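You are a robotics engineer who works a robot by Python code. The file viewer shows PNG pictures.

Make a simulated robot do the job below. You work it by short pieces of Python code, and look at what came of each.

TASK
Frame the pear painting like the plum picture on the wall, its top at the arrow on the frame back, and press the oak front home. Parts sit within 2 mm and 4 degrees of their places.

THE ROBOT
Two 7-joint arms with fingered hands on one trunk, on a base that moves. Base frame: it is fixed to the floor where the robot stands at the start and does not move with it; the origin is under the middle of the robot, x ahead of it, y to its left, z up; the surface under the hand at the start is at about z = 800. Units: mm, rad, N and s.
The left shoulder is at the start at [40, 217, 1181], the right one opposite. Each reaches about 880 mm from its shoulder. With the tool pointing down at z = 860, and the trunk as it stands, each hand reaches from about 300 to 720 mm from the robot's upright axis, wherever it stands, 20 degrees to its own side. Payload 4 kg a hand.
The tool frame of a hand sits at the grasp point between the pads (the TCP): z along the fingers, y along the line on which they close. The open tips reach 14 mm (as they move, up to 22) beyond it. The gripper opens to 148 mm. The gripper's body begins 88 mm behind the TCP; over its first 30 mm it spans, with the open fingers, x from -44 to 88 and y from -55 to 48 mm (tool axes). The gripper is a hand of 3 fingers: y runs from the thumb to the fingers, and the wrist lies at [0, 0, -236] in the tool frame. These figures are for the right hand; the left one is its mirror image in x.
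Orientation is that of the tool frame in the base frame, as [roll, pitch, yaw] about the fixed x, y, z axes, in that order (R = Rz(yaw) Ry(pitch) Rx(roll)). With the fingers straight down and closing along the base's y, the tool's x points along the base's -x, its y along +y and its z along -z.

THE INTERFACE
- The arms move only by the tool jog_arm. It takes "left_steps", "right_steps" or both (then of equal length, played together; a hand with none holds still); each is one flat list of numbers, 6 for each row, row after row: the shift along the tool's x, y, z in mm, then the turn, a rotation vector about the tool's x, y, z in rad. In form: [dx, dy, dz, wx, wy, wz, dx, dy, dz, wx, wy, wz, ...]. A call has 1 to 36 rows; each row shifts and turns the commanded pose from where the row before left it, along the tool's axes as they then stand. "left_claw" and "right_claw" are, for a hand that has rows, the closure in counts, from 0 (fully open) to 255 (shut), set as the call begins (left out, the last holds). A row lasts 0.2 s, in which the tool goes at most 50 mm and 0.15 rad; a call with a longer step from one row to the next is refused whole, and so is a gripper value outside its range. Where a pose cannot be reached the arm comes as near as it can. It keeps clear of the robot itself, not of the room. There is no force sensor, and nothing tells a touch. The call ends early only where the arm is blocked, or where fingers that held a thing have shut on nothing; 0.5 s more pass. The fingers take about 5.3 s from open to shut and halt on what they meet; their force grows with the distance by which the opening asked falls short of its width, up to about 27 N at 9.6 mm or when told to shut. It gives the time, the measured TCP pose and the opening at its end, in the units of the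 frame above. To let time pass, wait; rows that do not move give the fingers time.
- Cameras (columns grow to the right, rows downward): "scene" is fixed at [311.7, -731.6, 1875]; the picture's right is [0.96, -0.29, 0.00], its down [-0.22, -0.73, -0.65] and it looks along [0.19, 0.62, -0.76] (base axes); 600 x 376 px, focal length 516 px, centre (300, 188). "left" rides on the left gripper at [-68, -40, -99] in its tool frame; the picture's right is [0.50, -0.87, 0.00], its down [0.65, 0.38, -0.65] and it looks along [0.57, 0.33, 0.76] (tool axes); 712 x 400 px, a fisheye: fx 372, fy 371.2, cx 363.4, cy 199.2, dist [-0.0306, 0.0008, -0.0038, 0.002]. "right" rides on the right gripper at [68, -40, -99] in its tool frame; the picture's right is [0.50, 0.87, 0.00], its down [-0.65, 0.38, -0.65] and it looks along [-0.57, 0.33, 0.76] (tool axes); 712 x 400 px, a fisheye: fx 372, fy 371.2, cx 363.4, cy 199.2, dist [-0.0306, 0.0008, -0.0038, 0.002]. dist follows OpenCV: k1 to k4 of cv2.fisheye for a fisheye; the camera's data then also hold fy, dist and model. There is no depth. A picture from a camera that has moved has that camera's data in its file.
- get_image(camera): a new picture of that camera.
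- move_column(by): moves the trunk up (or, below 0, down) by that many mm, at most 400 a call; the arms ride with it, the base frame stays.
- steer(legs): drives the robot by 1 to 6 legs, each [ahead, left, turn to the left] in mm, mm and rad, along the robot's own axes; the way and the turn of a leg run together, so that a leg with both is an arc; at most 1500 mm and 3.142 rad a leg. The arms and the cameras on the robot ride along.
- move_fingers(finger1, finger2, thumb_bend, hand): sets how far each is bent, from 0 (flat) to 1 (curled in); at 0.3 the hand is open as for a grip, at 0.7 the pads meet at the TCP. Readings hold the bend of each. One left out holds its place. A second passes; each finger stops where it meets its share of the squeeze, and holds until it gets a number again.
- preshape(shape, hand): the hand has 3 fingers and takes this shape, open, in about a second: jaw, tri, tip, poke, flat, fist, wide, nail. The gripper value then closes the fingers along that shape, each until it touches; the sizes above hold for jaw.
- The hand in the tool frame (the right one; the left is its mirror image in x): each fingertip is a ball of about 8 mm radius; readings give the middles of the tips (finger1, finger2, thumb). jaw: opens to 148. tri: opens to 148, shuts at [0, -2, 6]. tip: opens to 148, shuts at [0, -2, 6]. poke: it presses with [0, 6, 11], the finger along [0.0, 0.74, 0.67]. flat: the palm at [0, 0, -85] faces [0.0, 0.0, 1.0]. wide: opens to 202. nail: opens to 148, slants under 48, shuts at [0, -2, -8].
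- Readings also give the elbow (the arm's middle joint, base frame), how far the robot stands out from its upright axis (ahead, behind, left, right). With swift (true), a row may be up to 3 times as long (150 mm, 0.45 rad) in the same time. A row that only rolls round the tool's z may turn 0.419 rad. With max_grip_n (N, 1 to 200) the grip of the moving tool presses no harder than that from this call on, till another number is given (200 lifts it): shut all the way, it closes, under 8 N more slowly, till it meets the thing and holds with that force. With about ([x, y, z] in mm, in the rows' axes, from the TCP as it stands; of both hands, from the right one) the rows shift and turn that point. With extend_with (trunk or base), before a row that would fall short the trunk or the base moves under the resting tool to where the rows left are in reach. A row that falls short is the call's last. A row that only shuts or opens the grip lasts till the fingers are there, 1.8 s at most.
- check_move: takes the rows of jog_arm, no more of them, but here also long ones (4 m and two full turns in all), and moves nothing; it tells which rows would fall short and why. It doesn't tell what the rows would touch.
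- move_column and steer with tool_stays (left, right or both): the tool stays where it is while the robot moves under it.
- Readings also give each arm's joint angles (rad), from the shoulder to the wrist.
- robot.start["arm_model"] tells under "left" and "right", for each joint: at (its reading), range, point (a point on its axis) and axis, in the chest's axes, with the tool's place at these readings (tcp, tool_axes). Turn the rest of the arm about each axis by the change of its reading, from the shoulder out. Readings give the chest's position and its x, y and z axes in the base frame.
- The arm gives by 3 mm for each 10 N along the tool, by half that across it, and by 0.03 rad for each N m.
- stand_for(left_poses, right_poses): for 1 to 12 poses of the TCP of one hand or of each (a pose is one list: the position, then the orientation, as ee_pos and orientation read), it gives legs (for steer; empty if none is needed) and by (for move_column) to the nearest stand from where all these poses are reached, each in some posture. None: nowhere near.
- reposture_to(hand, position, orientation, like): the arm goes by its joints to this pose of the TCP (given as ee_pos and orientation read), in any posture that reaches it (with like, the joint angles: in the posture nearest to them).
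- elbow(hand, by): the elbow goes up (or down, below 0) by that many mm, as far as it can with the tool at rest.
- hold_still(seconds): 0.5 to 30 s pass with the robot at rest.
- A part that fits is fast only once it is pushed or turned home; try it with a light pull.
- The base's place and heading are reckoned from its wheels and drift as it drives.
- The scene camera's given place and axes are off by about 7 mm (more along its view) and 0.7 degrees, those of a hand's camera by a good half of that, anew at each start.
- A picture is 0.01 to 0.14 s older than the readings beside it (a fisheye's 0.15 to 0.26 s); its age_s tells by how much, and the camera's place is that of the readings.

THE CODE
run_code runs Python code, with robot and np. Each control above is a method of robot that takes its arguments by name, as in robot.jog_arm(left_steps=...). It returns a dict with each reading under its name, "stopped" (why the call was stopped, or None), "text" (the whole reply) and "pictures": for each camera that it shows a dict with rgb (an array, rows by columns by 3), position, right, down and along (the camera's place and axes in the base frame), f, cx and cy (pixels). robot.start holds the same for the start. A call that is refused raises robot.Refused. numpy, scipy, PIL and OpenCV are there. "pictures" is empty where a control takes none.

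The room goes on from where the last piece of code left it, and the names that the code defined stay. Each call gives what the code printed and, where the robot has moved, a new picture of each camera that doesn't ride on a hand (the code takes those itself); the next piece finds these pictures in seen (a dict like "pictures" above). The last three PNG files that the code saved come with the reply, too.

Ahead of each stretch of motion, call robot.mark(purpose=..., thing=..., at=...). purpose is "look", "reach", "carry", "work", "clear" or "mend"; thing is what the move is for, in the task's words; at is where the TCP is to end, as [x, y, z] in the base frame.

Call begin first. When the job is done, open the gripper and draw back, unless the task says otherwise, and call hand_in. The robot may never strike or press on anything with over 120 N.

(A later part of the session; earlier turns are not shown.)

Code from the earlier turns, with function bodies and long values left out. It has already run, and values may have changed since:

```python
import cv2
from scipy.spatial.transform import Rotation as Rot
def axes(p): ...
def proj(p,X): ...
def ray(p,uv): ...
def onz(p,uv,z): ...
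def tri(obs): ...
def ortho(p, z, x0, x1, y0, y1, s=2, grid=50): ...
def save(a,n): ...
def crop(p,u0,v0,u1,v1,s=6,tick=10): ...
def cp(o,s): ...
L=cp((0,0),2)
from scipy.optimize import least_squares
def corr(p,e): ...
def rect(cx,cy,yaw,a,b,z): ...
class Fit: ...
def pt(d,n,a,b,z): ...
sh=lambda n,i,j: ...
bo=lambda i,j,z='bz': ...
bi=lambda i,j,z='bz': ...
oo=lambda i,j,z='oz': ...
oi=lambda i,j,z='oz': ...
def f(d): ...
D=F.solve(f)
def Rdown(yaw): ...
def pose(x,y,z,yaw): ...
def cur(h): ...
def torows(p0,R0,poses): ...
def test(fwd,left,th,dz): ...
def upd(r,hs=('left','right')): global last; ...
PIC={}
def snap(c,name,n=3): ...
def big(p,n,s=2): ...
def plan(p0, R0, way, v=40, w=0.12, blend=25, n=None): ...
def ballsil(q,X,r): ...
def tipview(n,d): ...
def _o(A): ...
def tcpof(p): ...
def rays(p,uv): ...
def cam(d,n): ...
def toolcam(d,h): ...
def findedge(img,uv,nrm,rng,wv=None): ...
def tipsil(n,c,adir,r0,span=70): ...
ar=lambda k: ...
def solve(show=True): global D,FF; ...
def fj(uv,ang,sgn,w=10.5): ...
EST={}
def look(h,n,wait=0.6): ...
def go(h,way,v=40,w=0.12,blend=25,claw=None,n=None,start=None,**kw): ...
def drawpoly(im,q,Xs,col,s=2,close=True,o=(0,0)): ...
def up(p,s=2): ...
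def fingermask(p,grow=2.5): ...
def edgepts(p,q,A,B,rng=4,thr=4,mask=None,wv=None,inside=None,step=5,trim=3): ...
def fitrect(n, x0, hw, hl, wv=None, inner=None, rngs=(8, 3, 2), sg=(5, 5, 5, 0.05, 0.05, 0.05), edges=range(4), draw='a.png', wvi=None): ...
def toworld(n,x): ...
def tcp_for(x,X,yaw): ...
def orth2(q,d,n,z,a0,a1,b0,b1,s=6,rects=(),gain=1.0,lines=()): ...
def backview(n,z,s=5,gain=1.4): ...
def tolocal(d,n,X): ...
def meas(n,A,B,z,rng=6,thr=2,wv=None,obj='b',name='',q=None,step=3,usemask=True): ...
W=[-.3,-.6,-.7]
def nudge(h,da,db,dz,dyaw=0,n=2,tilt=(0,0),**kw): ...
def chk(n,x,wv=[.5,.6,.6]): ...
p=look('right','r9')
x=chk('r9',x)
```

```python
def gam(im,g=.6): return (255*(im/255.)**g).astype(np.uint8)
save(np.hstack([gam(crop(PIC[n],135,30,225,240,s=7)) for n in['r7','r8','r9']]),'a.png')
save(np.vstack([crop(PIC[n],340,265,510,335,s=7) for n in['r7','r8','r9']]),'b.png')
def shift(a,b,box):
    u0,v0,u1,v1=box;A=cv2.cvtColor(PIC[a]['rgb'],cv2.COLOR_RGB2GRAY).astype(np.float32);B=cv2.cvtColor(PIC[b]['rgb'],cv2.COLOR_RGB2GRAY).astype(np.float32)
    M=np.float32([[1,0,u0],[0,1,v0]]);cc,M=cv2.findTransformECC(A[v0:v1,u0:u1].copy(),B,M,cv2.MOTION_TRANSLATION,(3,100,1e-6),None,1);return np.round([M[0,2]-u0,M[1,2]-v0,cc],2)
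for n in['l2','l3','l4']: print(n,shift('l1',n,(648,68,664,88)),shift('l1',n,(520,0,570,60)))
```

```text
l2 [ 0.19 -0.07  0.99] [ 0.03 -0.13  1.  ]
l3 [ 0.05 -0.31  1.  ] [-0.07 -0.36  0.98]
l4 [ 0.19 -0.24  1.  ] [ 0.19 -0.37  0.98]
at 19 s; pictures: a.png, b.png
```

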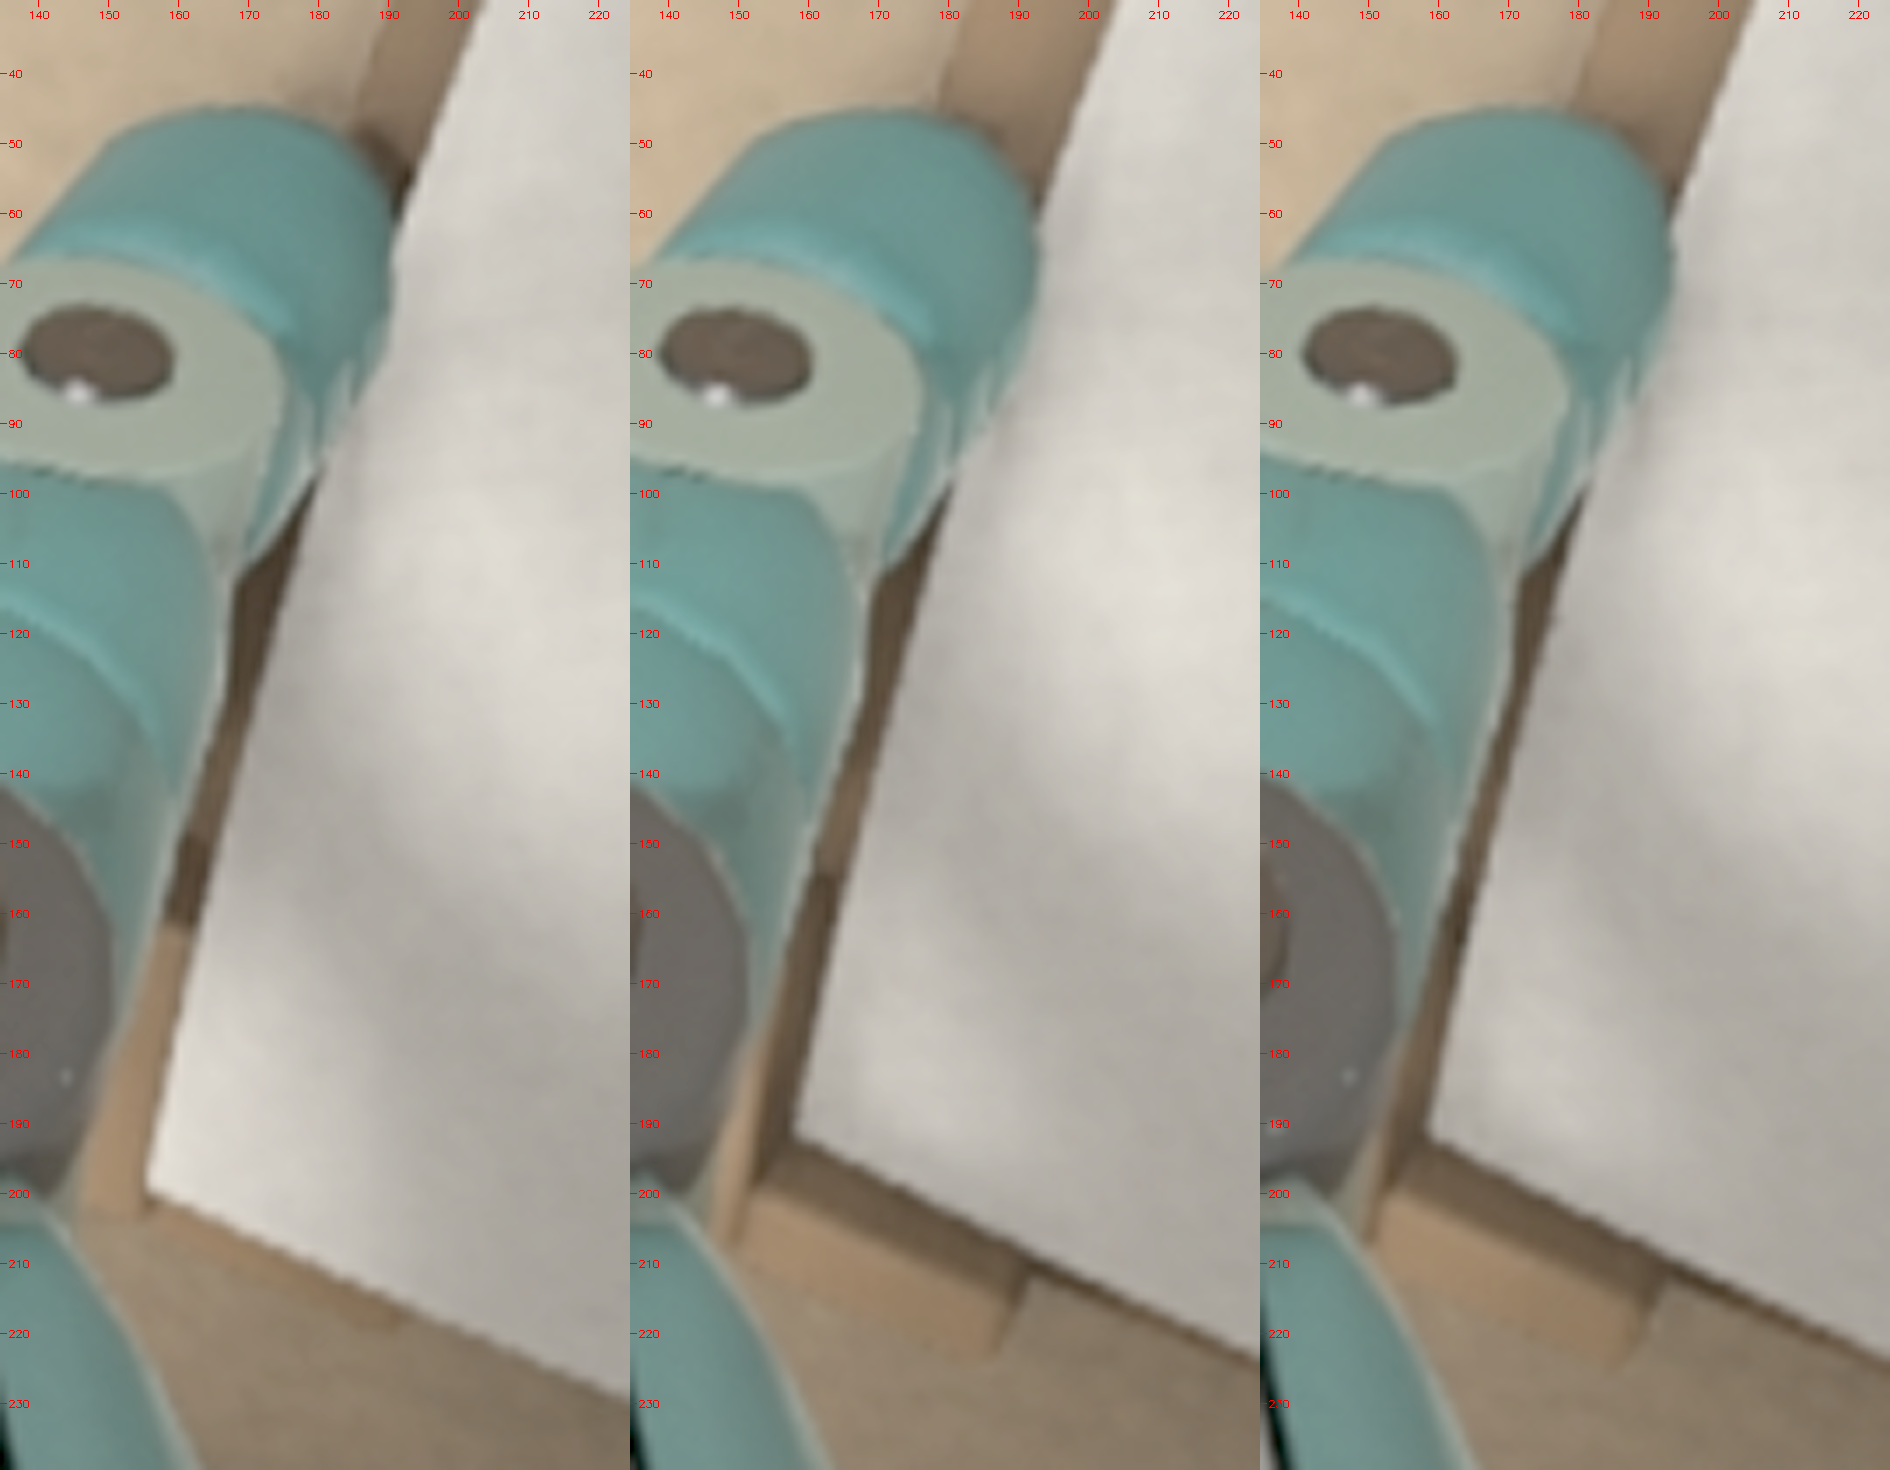

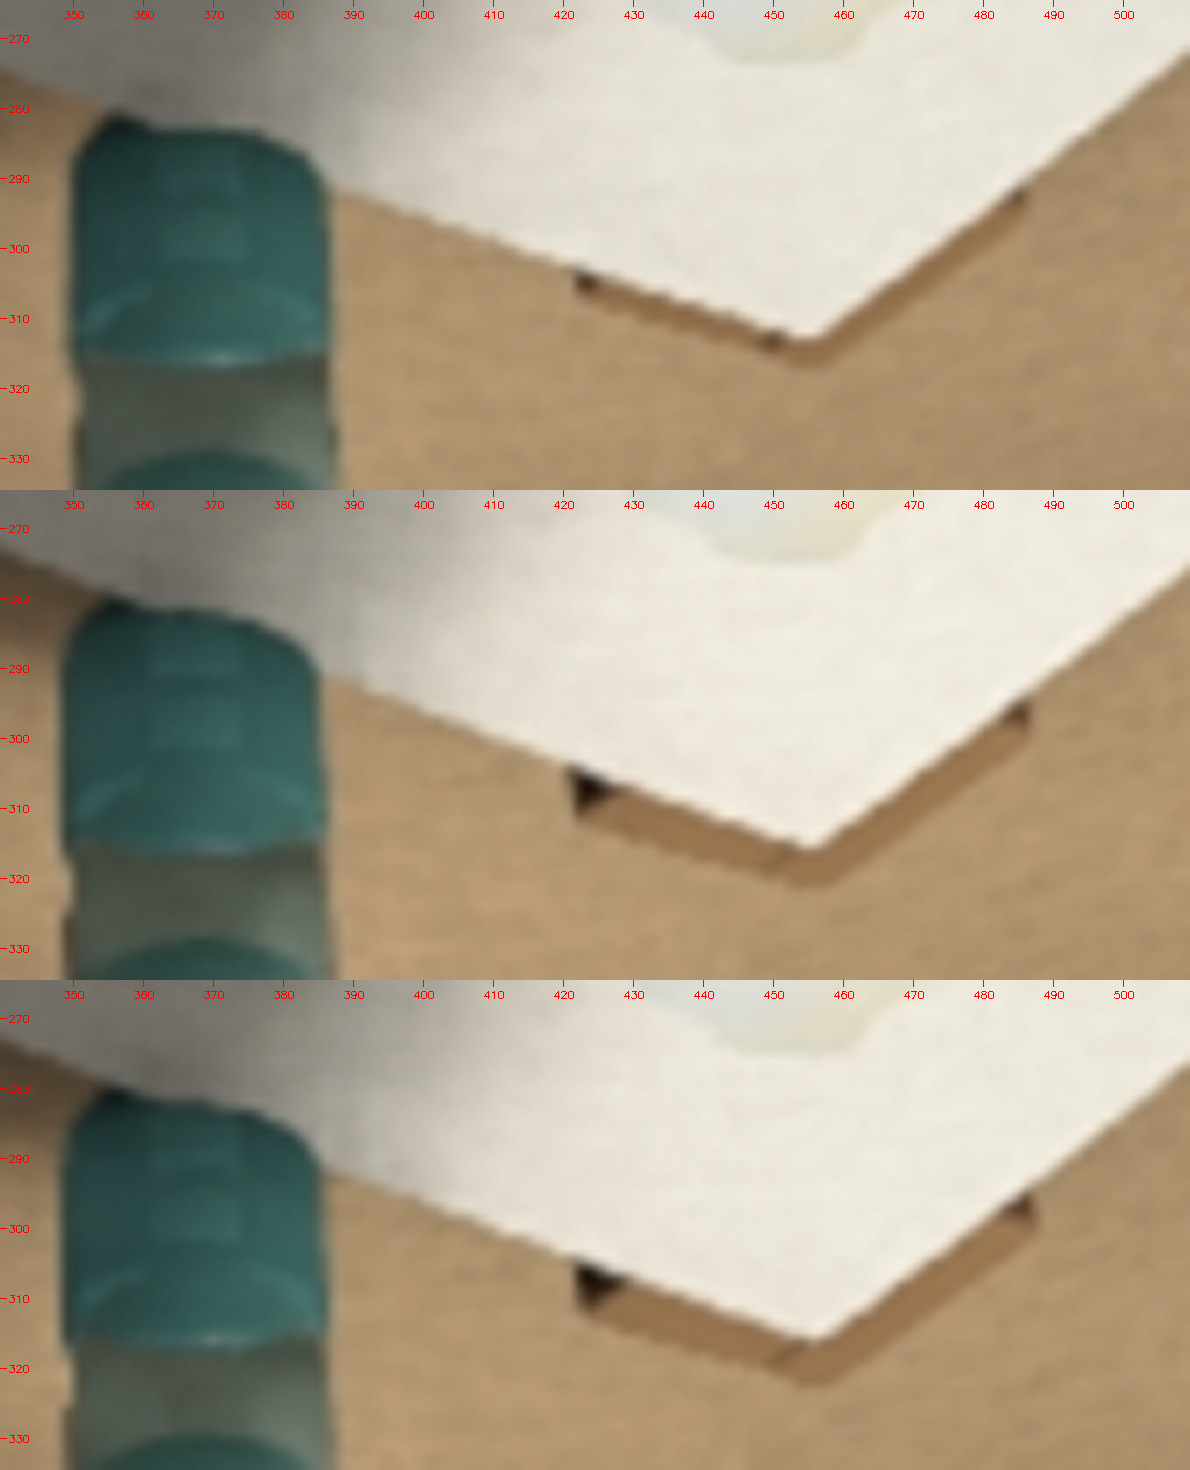

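```python
BW,BL=68.,88.
def fitback(n,x0,segs,gh=8.,freegh=True,rngs=(5,3,2),draw=None,sgR=.002):
    # back pose in tool frame; local axes as the tool's (x=-a, y=b, z down), origin on the ledge plane
    p=PIC[n];q=toolcam(D,p['cam']);m=fingermask(p,0.5)
    r0=(tcpof(p)[1].inv()*Rdown(D['ba'])).as_rotvec();y0=np.r_[x0,r0,gh];y=y0.copy();sg=np.array([3,3,3,sgR,sgR,.005,1 if freegh else .01])
    def W_(y,a,b,top): return Rot.from_rotvec(y[3:6]).apply([-a,b,-y[6]*top])+y[:3]
    for rng in rngs:
        E=[]
        for nm,A,B,top,wv in segs:
            e=edgepts(p,q,W_(y,*A,top),W_(y,*B,top),rng,1.5,m,wv,W_(y,0,0,top),step=2,trim=1)
            if len(e)>2: E.append((nm,A,B,top,e,rays(p,e)))
        def res(y):
            r=[]
            for nm,A,B,top,e,ry in E:
                nn=axes(q)@np.cross(W_(y,*A,top)-q['position'],W_(y,*B,top)-q['position']);r.append(ry@nn/np.linalg.norm(nn)*372)
            return r
        o=least_squares(lambda y:np.concatenate(res(y)+[(y-y0)/sg]),y,loss='soft_l1',f_scale=.7,x_scale=sg);y=o.x
    print(n,'back in tool',y[:3].round(2),y[3:6].round(4),'gh',y[6].round(2),[(e[0],len(r),float(np.median(r).round(2))) for e,r in zip(E,res(y))])
    if draw:
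        im=up(p)
        for e in E:
            for a in (e[4]+.5)*2: cv2.circle(im,(int(a[0]),int(a[1])),1,(255,0,0),-1)
        save(im,draw)
    return y
def rel(x,y):
    Rb_=Rot.from_rotvec(y[3:6]);d=Rb_.inv().apply(x[:3]-y[:3]);r=(Rb_.inv()*Rot.from_rotvec(x[3:6])).as_rotvec()
    o=np.array([-d[0],d[1],-d[2],-r[0],r[1],-r[2]]);print('  rel a,b,h',o[:3].round(2),'rot',o[3:].round(4));return o
def backcam(n,y):
    p=PIC[n];q=toolcam(D,p['cam']);q['rgb']=p['rgb'];R=Rdown(D['ba'])*Rot.from_rotvec(y[3:6]).inv()
    q['position']=pt(D,'b',0,0,D['b0'])+R.apply(q['position']-y[:3])
    for k in('right','down','along'): q[k]=R.apply(q[k])
    return q
SG0=[('near',(-BW,-20),(-BW,28),0,W),('right',(-30,-BL),(0,-BL),0,W)]
SG1=SG0+[('gFL',(BW,66),(BW,84),1,W),('gL',(46,BL),(64,BL),1,W),('gFR',(BW,-80),(BW,-65),1,[1,-.3,-.7])]
SG2=SG1+[('far',(BW,-52),(BW,-35),0,[-.7,-.6,-.5])]
for n,sg_,z in[('r7',SG1,20),('r8',SG2,16.5),('r9',SG2,16.5)]:
    y=fitback(n,[0,8,z],sg_,draw='a.png');x=fitrect(n,x,60,80,wv=[.5,.6,.6],draw=None);rel(x,y)
q=backcam('r9',y)
meas('r9',(61.5,-78),(61.5,-65),D['b0']+y[6],4,1,[-.7,-.6,-.5],q=q,name='inner far');meas('r9',(52,-81),(60,-81),D['b0']+y[6],2.5,1,[-.7,-.6,-.5],q=q,name='inner right',usemask=False,step=1)
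save(orth2(q,D,'b',D['b0']+y[6],-80,80,-100,100,7,[(68,88,(0,255,255)),(61,81,(255,0,0))],1.1),'b.png')
```

```text
r7 back in tool [-0.08  8.53 19.8 ] [-0.0022 -0.0016  0.0025] gh 8.02 [('near', 38, 0.03), ('right', 23, 0.01), ('gFL', 12, 0.03), ('gL', 13, -0.03)]
r7 in tool [-0.25  8.47  8.6 ] [-0.0005 -0.0092  0.0046] n [22, 10, 45, 25] med res 0.07
  rel a,b,h [ 0.18 -0.04 11.2 ] rot [-0.0017 -0.0076 -0.002 ]
r8 back in tool [ 0.88  7.33 15.36] [-0.0007 -0.0019  0.005 ] gh 7.7 [('near', 31, -0.04), ('right', 21, -0.04), ('gFL', 12, 0.07), ('gL', 13, 0.06), ('far', 18, -0.02)]
r8 in tool [0.14 7.56 9.22] [-0.0429 -0.0023  0.0018] n [21, 10, 46, 23] med res 0.07
  rel a,b,h [0.76 0.25 6.14] rot [ 0.0422 -0.0002  0.0032]
r9 back in tool [ 0.99  7.68 15.12] [-0.0038 -0.0026  0.0042] gh 7.65 [('near', 29, -0.06), ('right', 21, 0.0), ('gFL', 12, 0.05), ('gL', 13, 0.09), ('far', 18, 0.09)]
r9 in tool [0.28 7.83 9.16] [-0.0437 -0.005   0.0018] n [21, 10, 45, 23] med res 0.05
  rel a,b,h [0.72 0.18 5.95] rot [ 0.0398 -0.0022  0.0024]
r9 inner far none
r9 inner right b =-80.90 yaw -0.0381 over 53..59 n 12 mad 0.01
at 19 s; pictures: a.png, b.png
```

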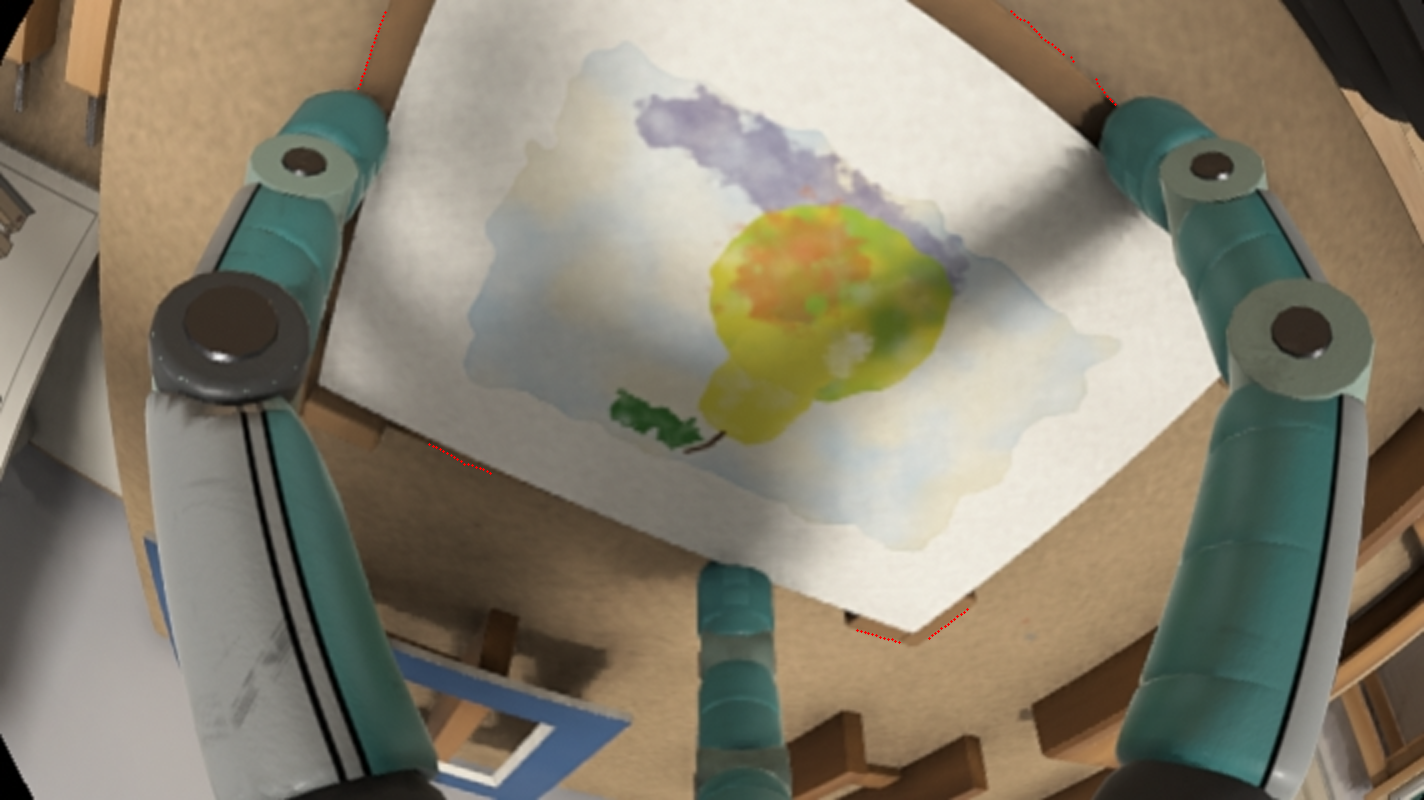

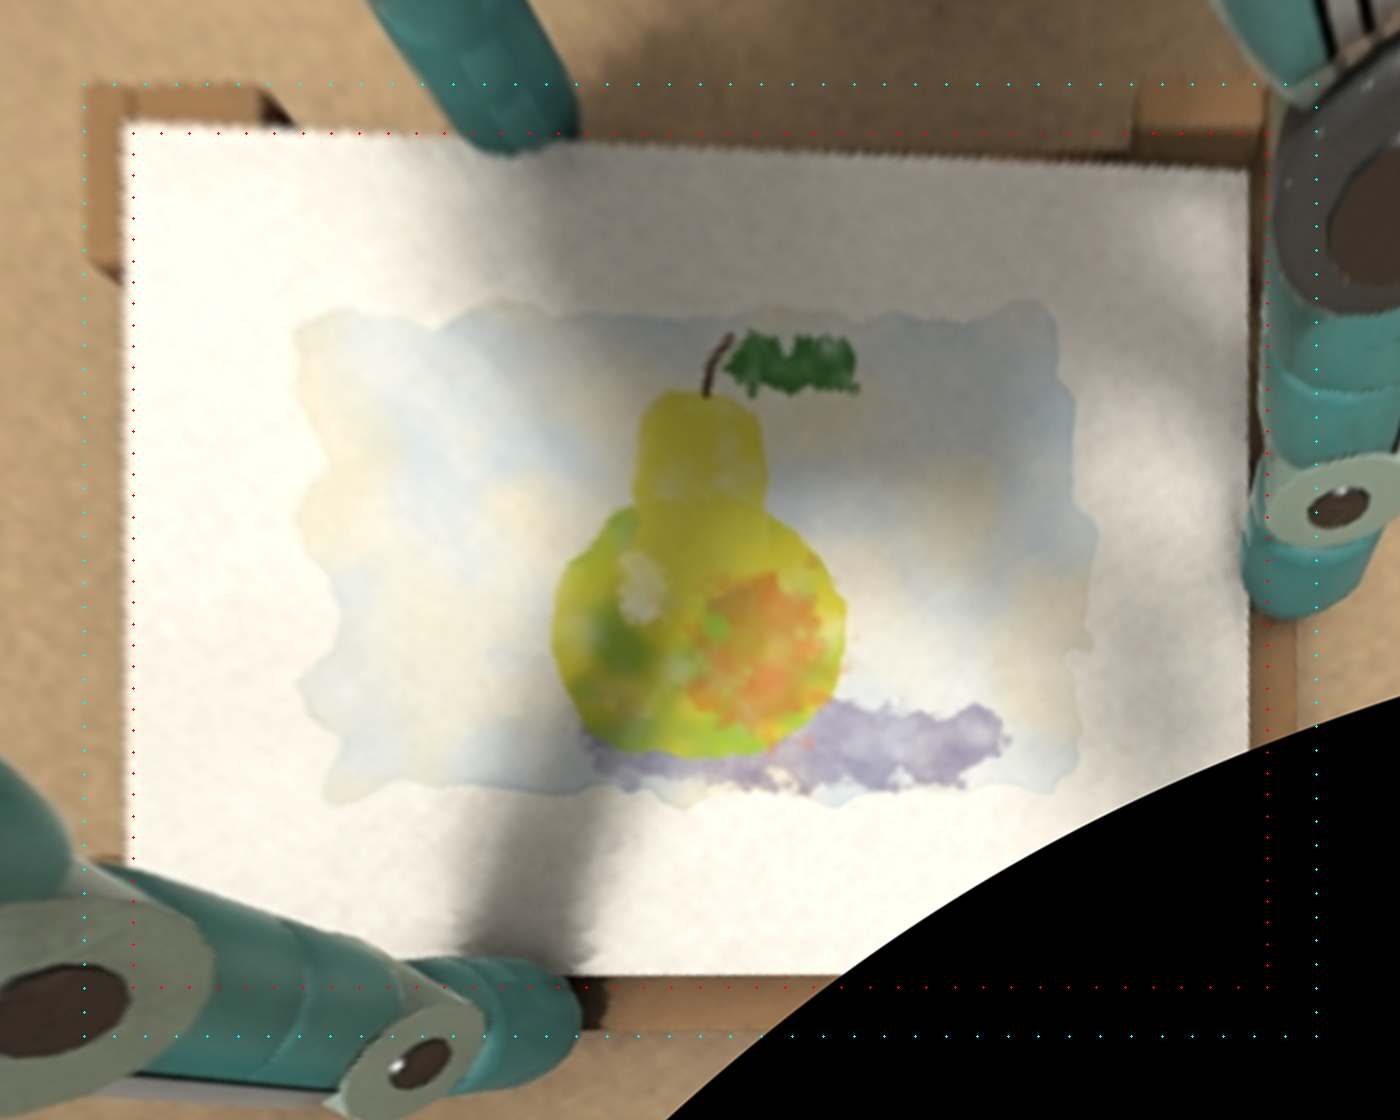

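```python
robot.mark(purpose='clear',thing='pear painting',at=EST['right'][0].tolist())
upd(robot.jog_arm(right_steps=[0]*6,right_claw=50),['right'])
p=look('right','r10',.4)
y=fitback('r10',[1,8.5,15],SG2);x=fitrect('r10',[.5,8.5,12,-.01,0,0],60,80,wv=[.5,.6,.6],draw=None,rngs=(12,5,2));rel(x,y)
save(up(p),'a.png');save(orth2(backcam('r10',y),D,'b',D['b0']+2.5,-80,80,-100,100,7,[(68,88,(0,255,255)),(60,80,(255,0,0))],1.1),'b.png');save(crop(snap('left','l5'),620,20,712,110,s=9),'c.png')
```

```text
t 20.1 stopped None base [83.5, -47.5, 0.191] chest [87.5, -49.8, 1180.0]
right [ 499.1 -121.6  824.8] rpy [-0.0006  0.003   0.2066] gap 163.3 bend [0.24, 0.24, 0.16] tips [[77.1, 44.9, 0.5], [-76.7, 45.2, 1.8], [0.6, -88.7, 3.1]] q [1.176, 0.663, -1.477, 2.107, -2.553, 1.95, 2.337]
r10 tcp [ 499.3 -123.2  826.5] [-0.001   0.0034  0.208 ]
r10 back in tool [ 1.2   8.72 13.68] [-0.0008 -0.0038  0.0015] gh 8.4 [('near', 30, -0.28), ('right', 29, -0.02), ('gFL', 12, 0.42), ('gL', 13, 0.38), ('gFR', 4, 0.14), ('far', 18, 0.04)]
r10 in tool [ 0.07  8.73 10.61] [-0.0022 -0.0042  0.0002] n [35, 31, 58, 35] med res 0.07
  rel a,b,h [1.14 0.01 3.07] rot [ 0.0013 -0.0003  0.0013]
at 20 s; pictures: scene, a.png, b.png, c.png
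```

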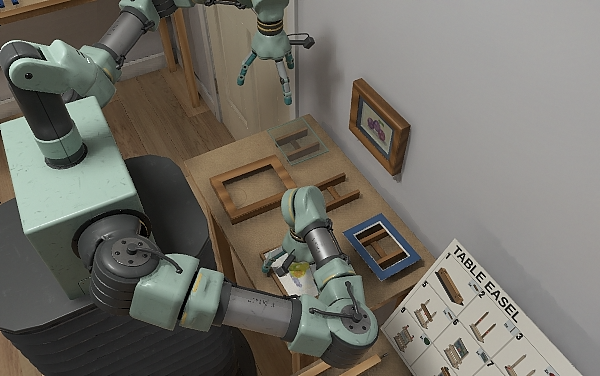

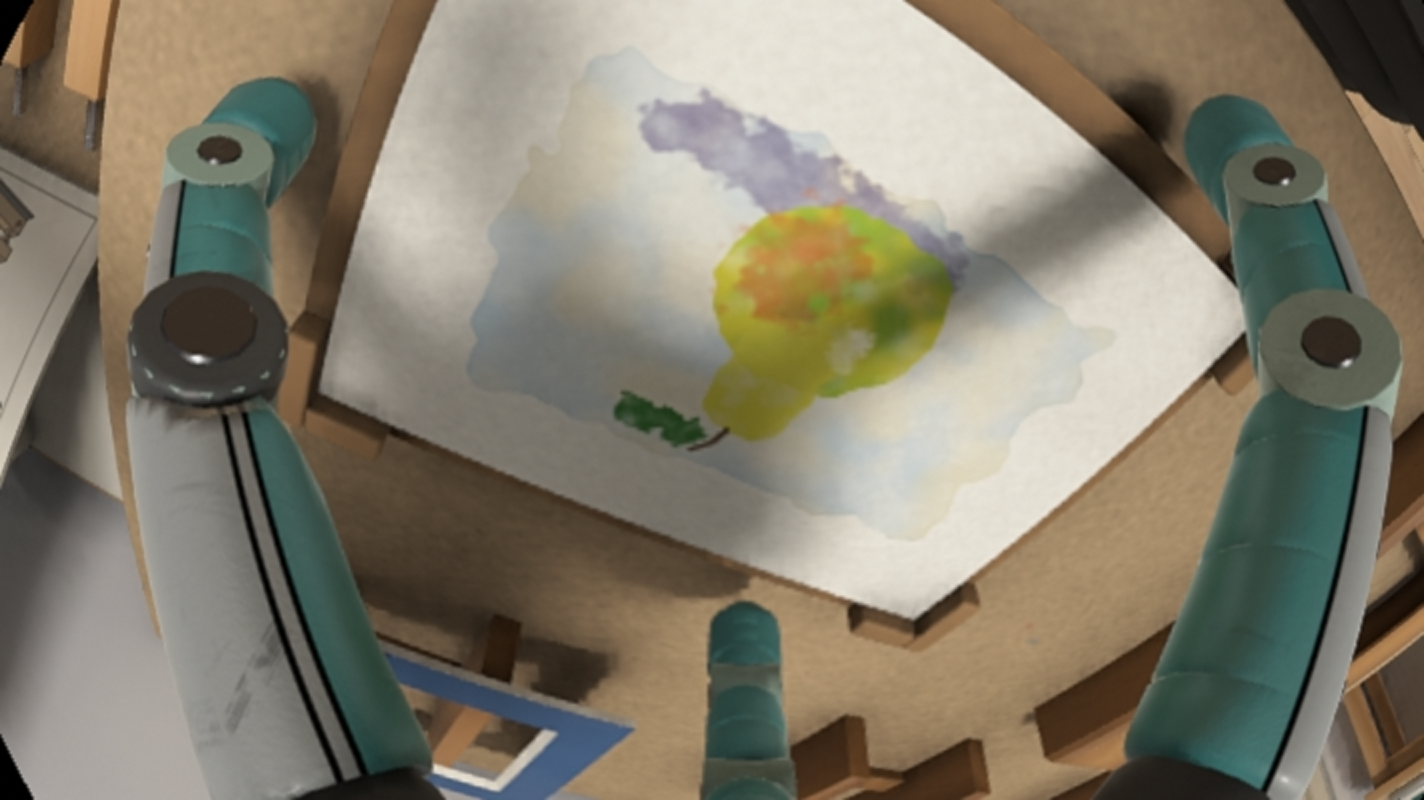

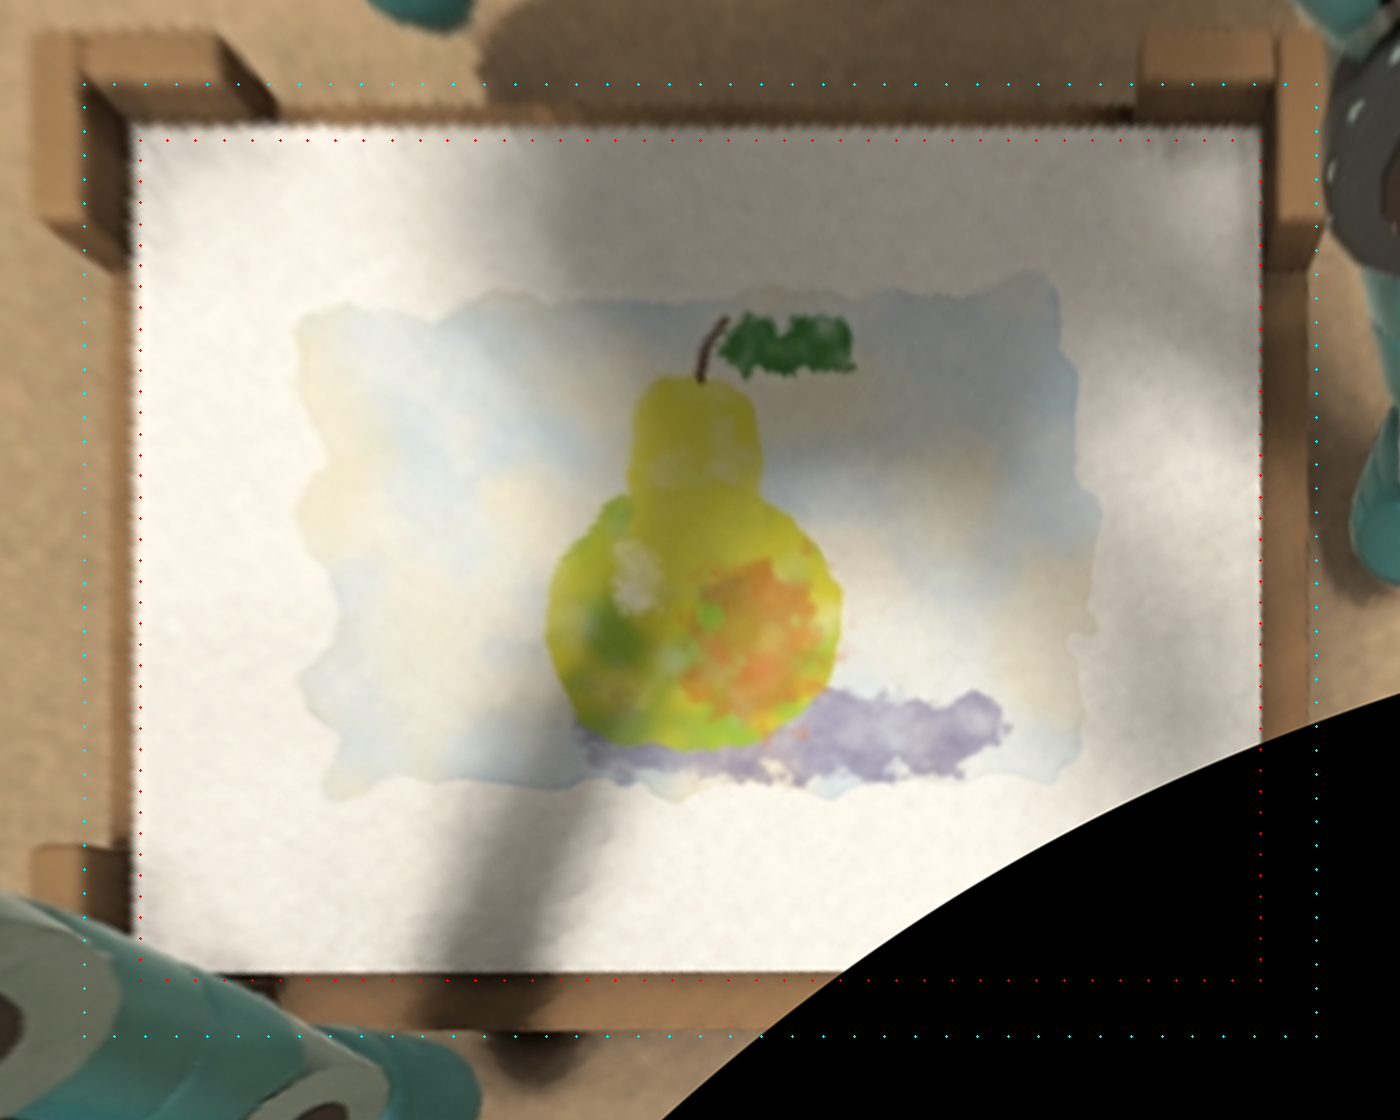

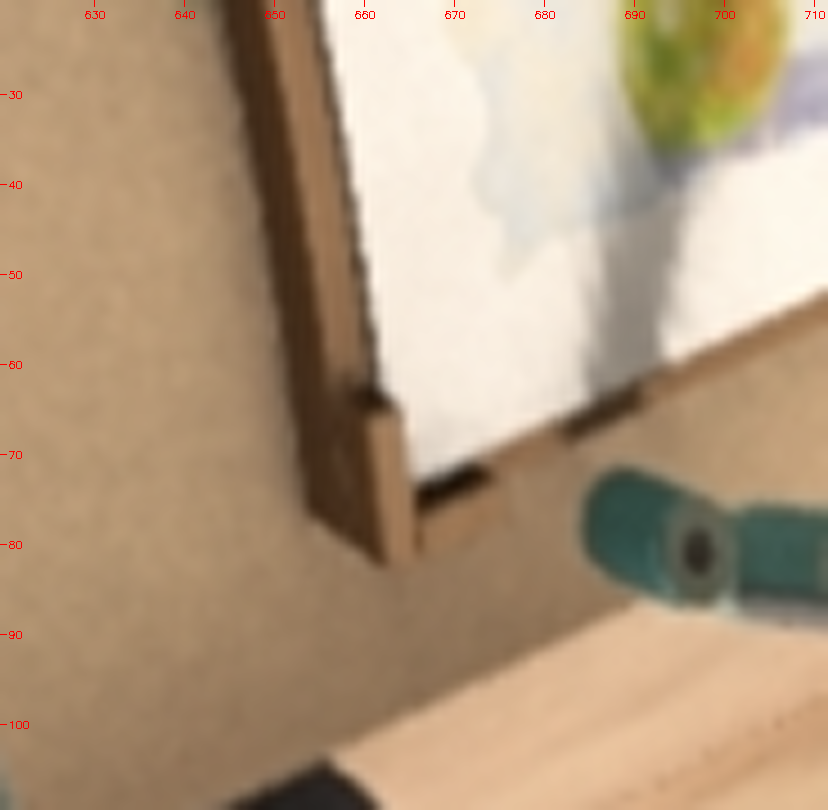

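```python
q=backcam('r10',y)
for nm,A,B in[('inFR',(62,-78),(62,-66)),('inFL',(62,66),(62,78)),('inL',(46,82),(58,82)),('inR',(46,-82),(58,-82))]: meas('r10',A,B,D['b0']+y[6],3,1,[-.7,-.6,-.5],q=q,name=nm,usemask=False,step=1)
EST['right']=(np.array([499.4,-122.5,825.]),EST['right'][1])
Rg=Rdown(D['ma']);T=pt(D,'m',0,-8.8,837.5)
robot.mark(purpose='reach',thing='blue mat',at=T.tolist())
t,R=EST['right']
go('right',[(t+[0,0,48],R),(T+[0,0,38],Rg),(T,Rg)],v=32,blend=16,claw=48)
p=look('right','r11')
WB=[-.7,-.1,.7]
x=fitrect('r11',[0,8.8,10,0,0,0],60,80,wv=WB);X,R=toworld('r11',x);print(X,(R*Rdown(0).inv()).as_euler('xyz'))
```

```text
r10 inFR a =61.16 yaw 0.0159 over -77..-66 n 26 mad 0.04
r10 inFL a =61.02 yaw -0.0220 over 66..76 n 16 mad 0.03
r10 inL b =80.64 yaw -0.0063 over 46..56 n 17 mad 0.03
r10 inR b =-80.80 yaw -0.0084 over 46..57 n 18 mad 0.02
t 23.1 stopped None base [83.5, -47.5, 0.191] chest [88.4, -49.5, 1180.7]
right [ 702.5 -123.9  839. ] rpy [ 0.0006 -0.008   0.2296] gap 162.1 bend [0.24, 0.23, 0.17] tips [[77.1, 44.9, 0.5], [-78.5, 44.8, 2.8], [0.6, -88.7, 3.1]] q [1.328, 0.476, -1.457, 1.246, -2.349, 1.805, 1.726]
err [-0.5  2.1  1.5] [ 0.0024 -0.0076 -0.0055]
r11 tcp [ 703.6 -125.4  839. ] [-0.0017 -0.0067  0.2307]
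r11 in tool [ 0.33  8.04 11.34] [-0.001   0.0038 -0.002 ] n [35, 30, 59, 35] med res 0.06
[ 701.56300704 -117.60627429  827.63661182] [-0.00065696 -0.00290511  0.23269445]
at 23 s; pictures: scene, a.png
```

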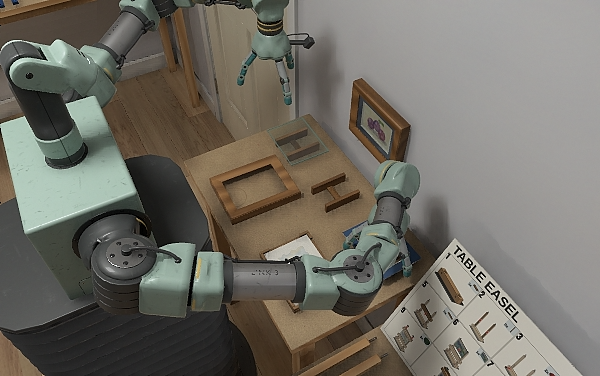

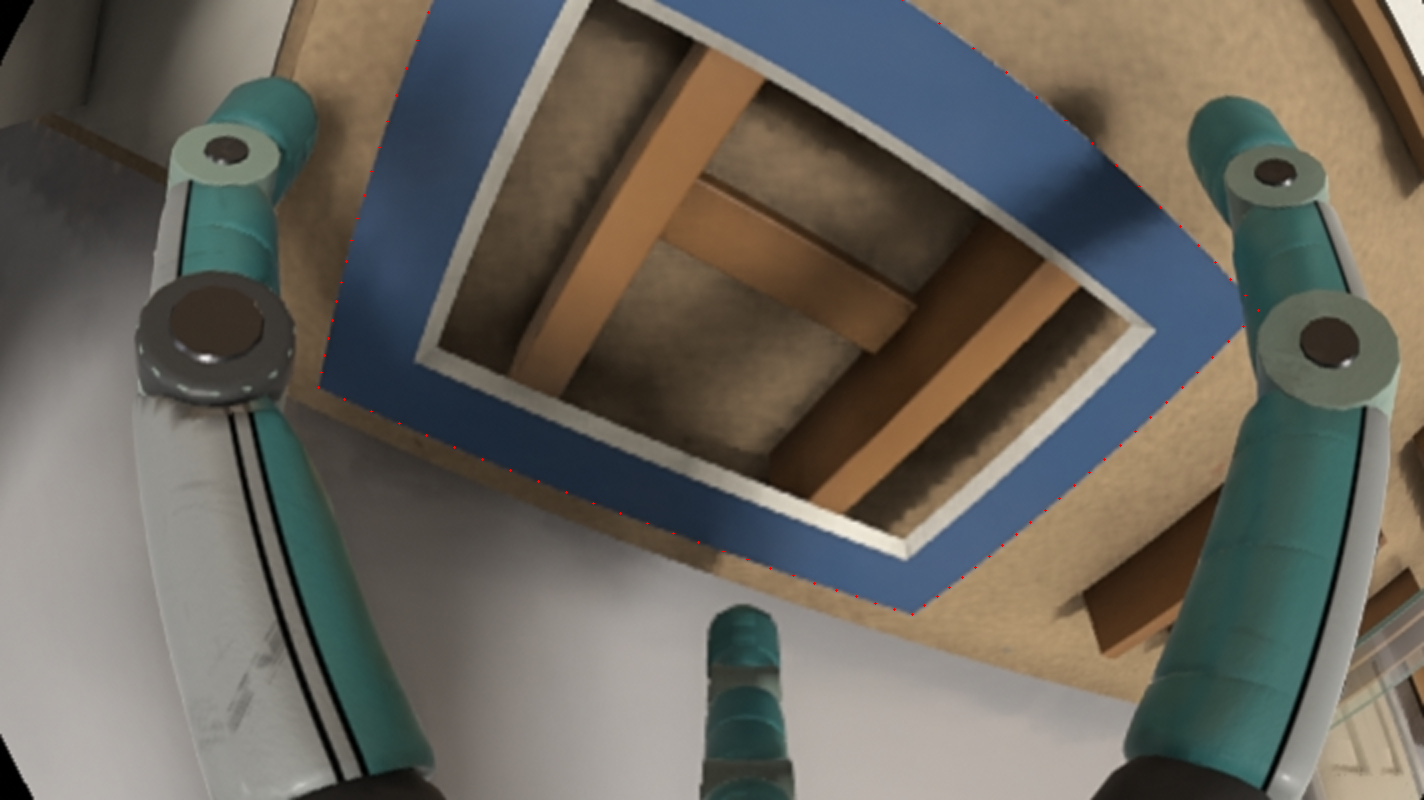

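```python
q=toolcam(D,'right')
for uv in[(415,361),(907,561),(1156,330)]:
    d=ray(q,L(*uv));Xw=q['position']+d*(x[2]-q['position'][2])/d[2];print('window',(Xw-x[:3]).round(1))
upd(robot.jog_arm(right_steps=[.3,-.4,3.1,0,0,0]+[0]*6*4,right_claw=90,max_grip_n=7),['right'])
p=look('right','r12',.3);x=fitrect('r12',[0,8.4,8.3,0,0,0],60,80,wv=WB);X,R=toworld('r12',x);print(X,(R*Rdown(0).inv()).as_euler('xyz'))
```

```text
window [-40.8 -60.8   0. ]
window [-41.1  61.5   0. ]
window [41.2 61.   0. ]
t 24.2 stopped None base [83.5, -47.5, 0.191] chest [88.3, -49.4, 1180.7]
right [ 703.9 -126.9  835.9] rpy [-0.0006 -0.008   0.2336] gap 137.7 bend [0.34, 0.34, 0.32] tips [[65.8, 36.2, 5.5], [-65.1, 35.0, 6.0], [-0.3, -78.9, 6.5]] q [1.321, 0.475, -1.456, 1.241, -2.349, 1.798, 1.724]
r12 tcp [ 703.6 -125.9  836.6] [-0.0006 -0.0078  0.2318]
r12 in tool [-0.03  9.49  7.09] [-0.0017  0.0052 -0.0009] n [22, 11, 46, 23] med res 0.06
[ 701.46226944 -116.61839429  829.51840833] [ 0.00114847 -0.00256438  0.2327227 ]
at 24 s; pictures: scene, a.png
```

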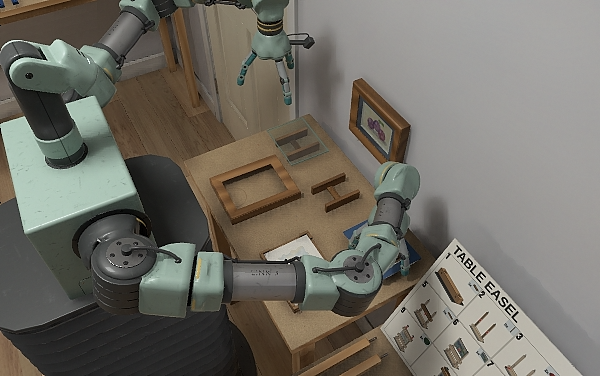

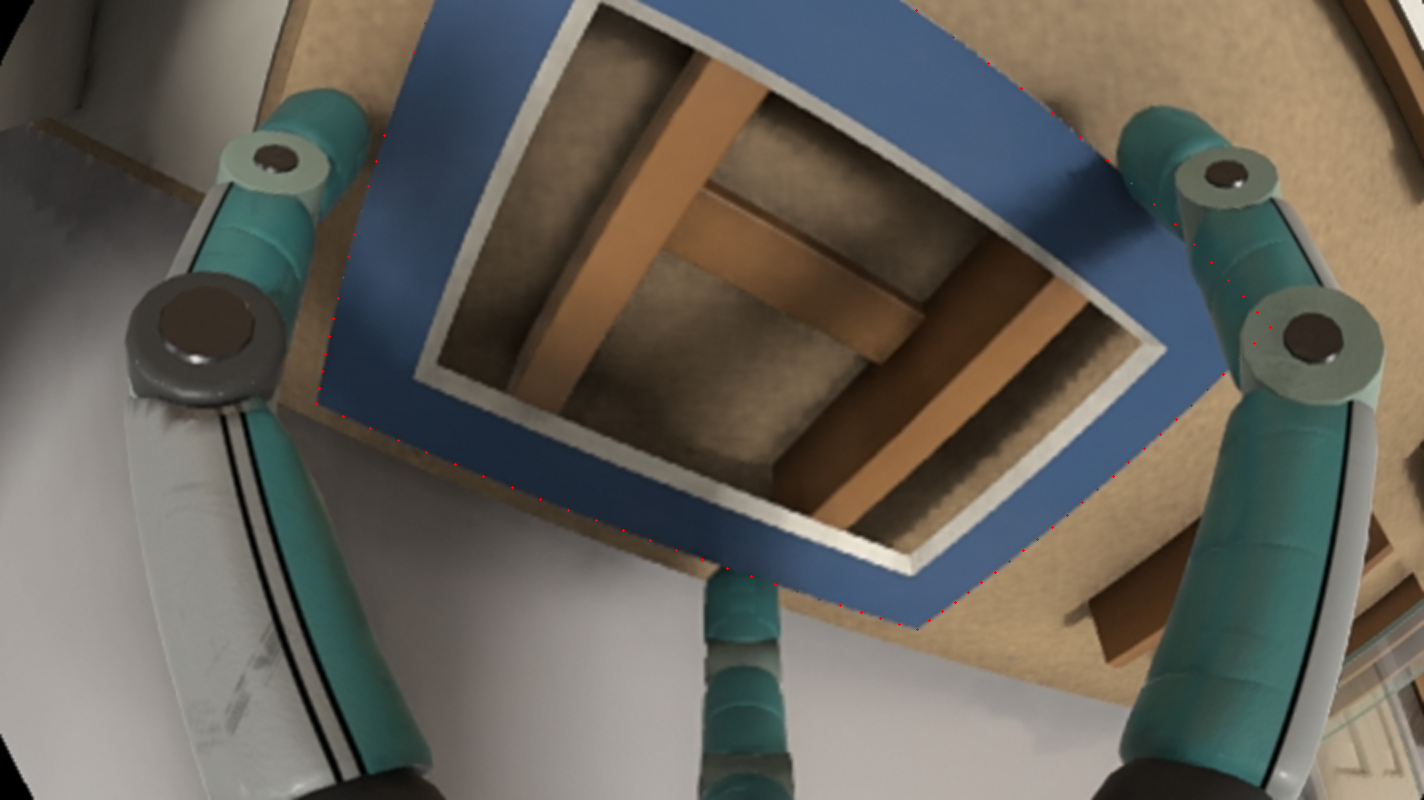

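```python
p=look('right','r13',.5);print(p['age_s']);x=fitrect('r13',x,60,80,wv=WB);X,R=toworld('r13',x);print(X,(R*Rdown(0).inv()).as_euler('xyz'))
```

```text
r13 tcp [ 703.6 -125.9  836.6] [-0.0006 -0.0078  0.2318]
0.204
r13 in tool [-0.02  9.49  7.08] [-0.0017  0.0053 -0.0009] n [22, 11, 46, 23] med res 0.06
[ 701.45966239 -116.61818929  829.52446026] [ 0.00112328 -0.00242915  0.23268908]
at 24 s; pictures: a.png
```

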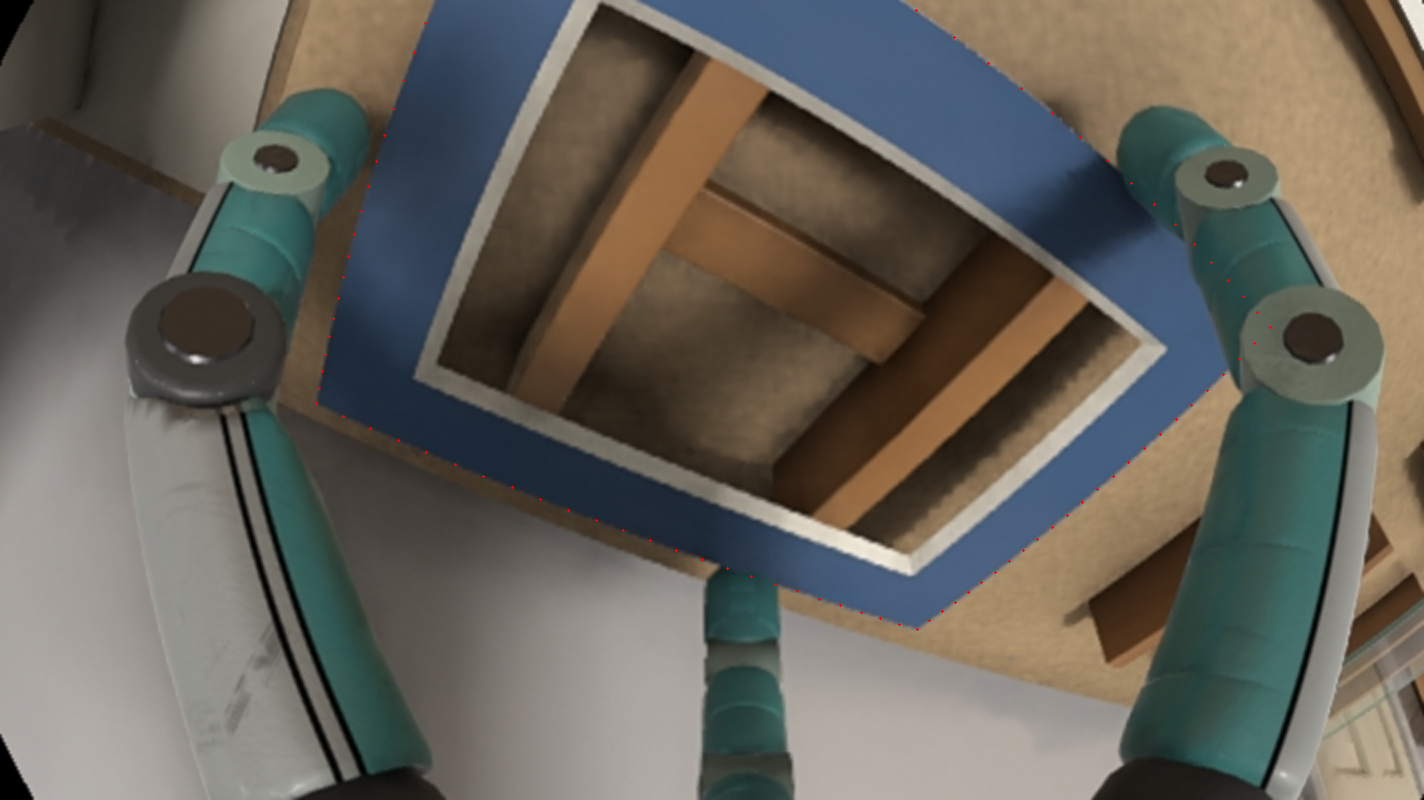

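```python
robot.mark(purpose='carry',thing='blue mat',at=pt(D,'b',0,-8.5,826).tolist())
t,R=EST['right']
go('right',[(t+[-3,0,22],R)],n=4)
p=look('right','r14',.3);x=fitrect('r14',x,60,80,wv=WB);X,R=toworld('r14',x);print(X,(R*Rdown(0).inv()).as_euler('xyz'))
```

```text
t 25.6 stopped None base [83.5, -47.5, 0.191] chest [88.5, -49.6, 1180.7]
right [ 700.4 -125.8  858.4] rpy [ 0.0006 -0.007   0.2306] gap 137.6 bend [0.34, 0.34, 0.32] tips [[65.8, 36.2, 5.5], [-65.3, 33.9, 7.5], [-0.3, -78.9, 6.5]] q [1.36, 0.49, -1.461, 1.281, -2.34, 1.838, 1.73]
err [-0.2  0.1 -0.2] [ 0.001   0.001  -0.0012]
r14 tcp [ 700.7 -126.7  859.2] [-0.0008 -0.0066  0.2298]
r14 in tool [0.11 7.45 8.18] [0.0059 0.011  0.0068] n [22, 10, 44, 25] med res 0.05
[ 698.91583342 -119.49594031  851.03988437] [-0.00668549  0.00431902  0.22296351]
at 26 s; pictures: scene, a.png
```

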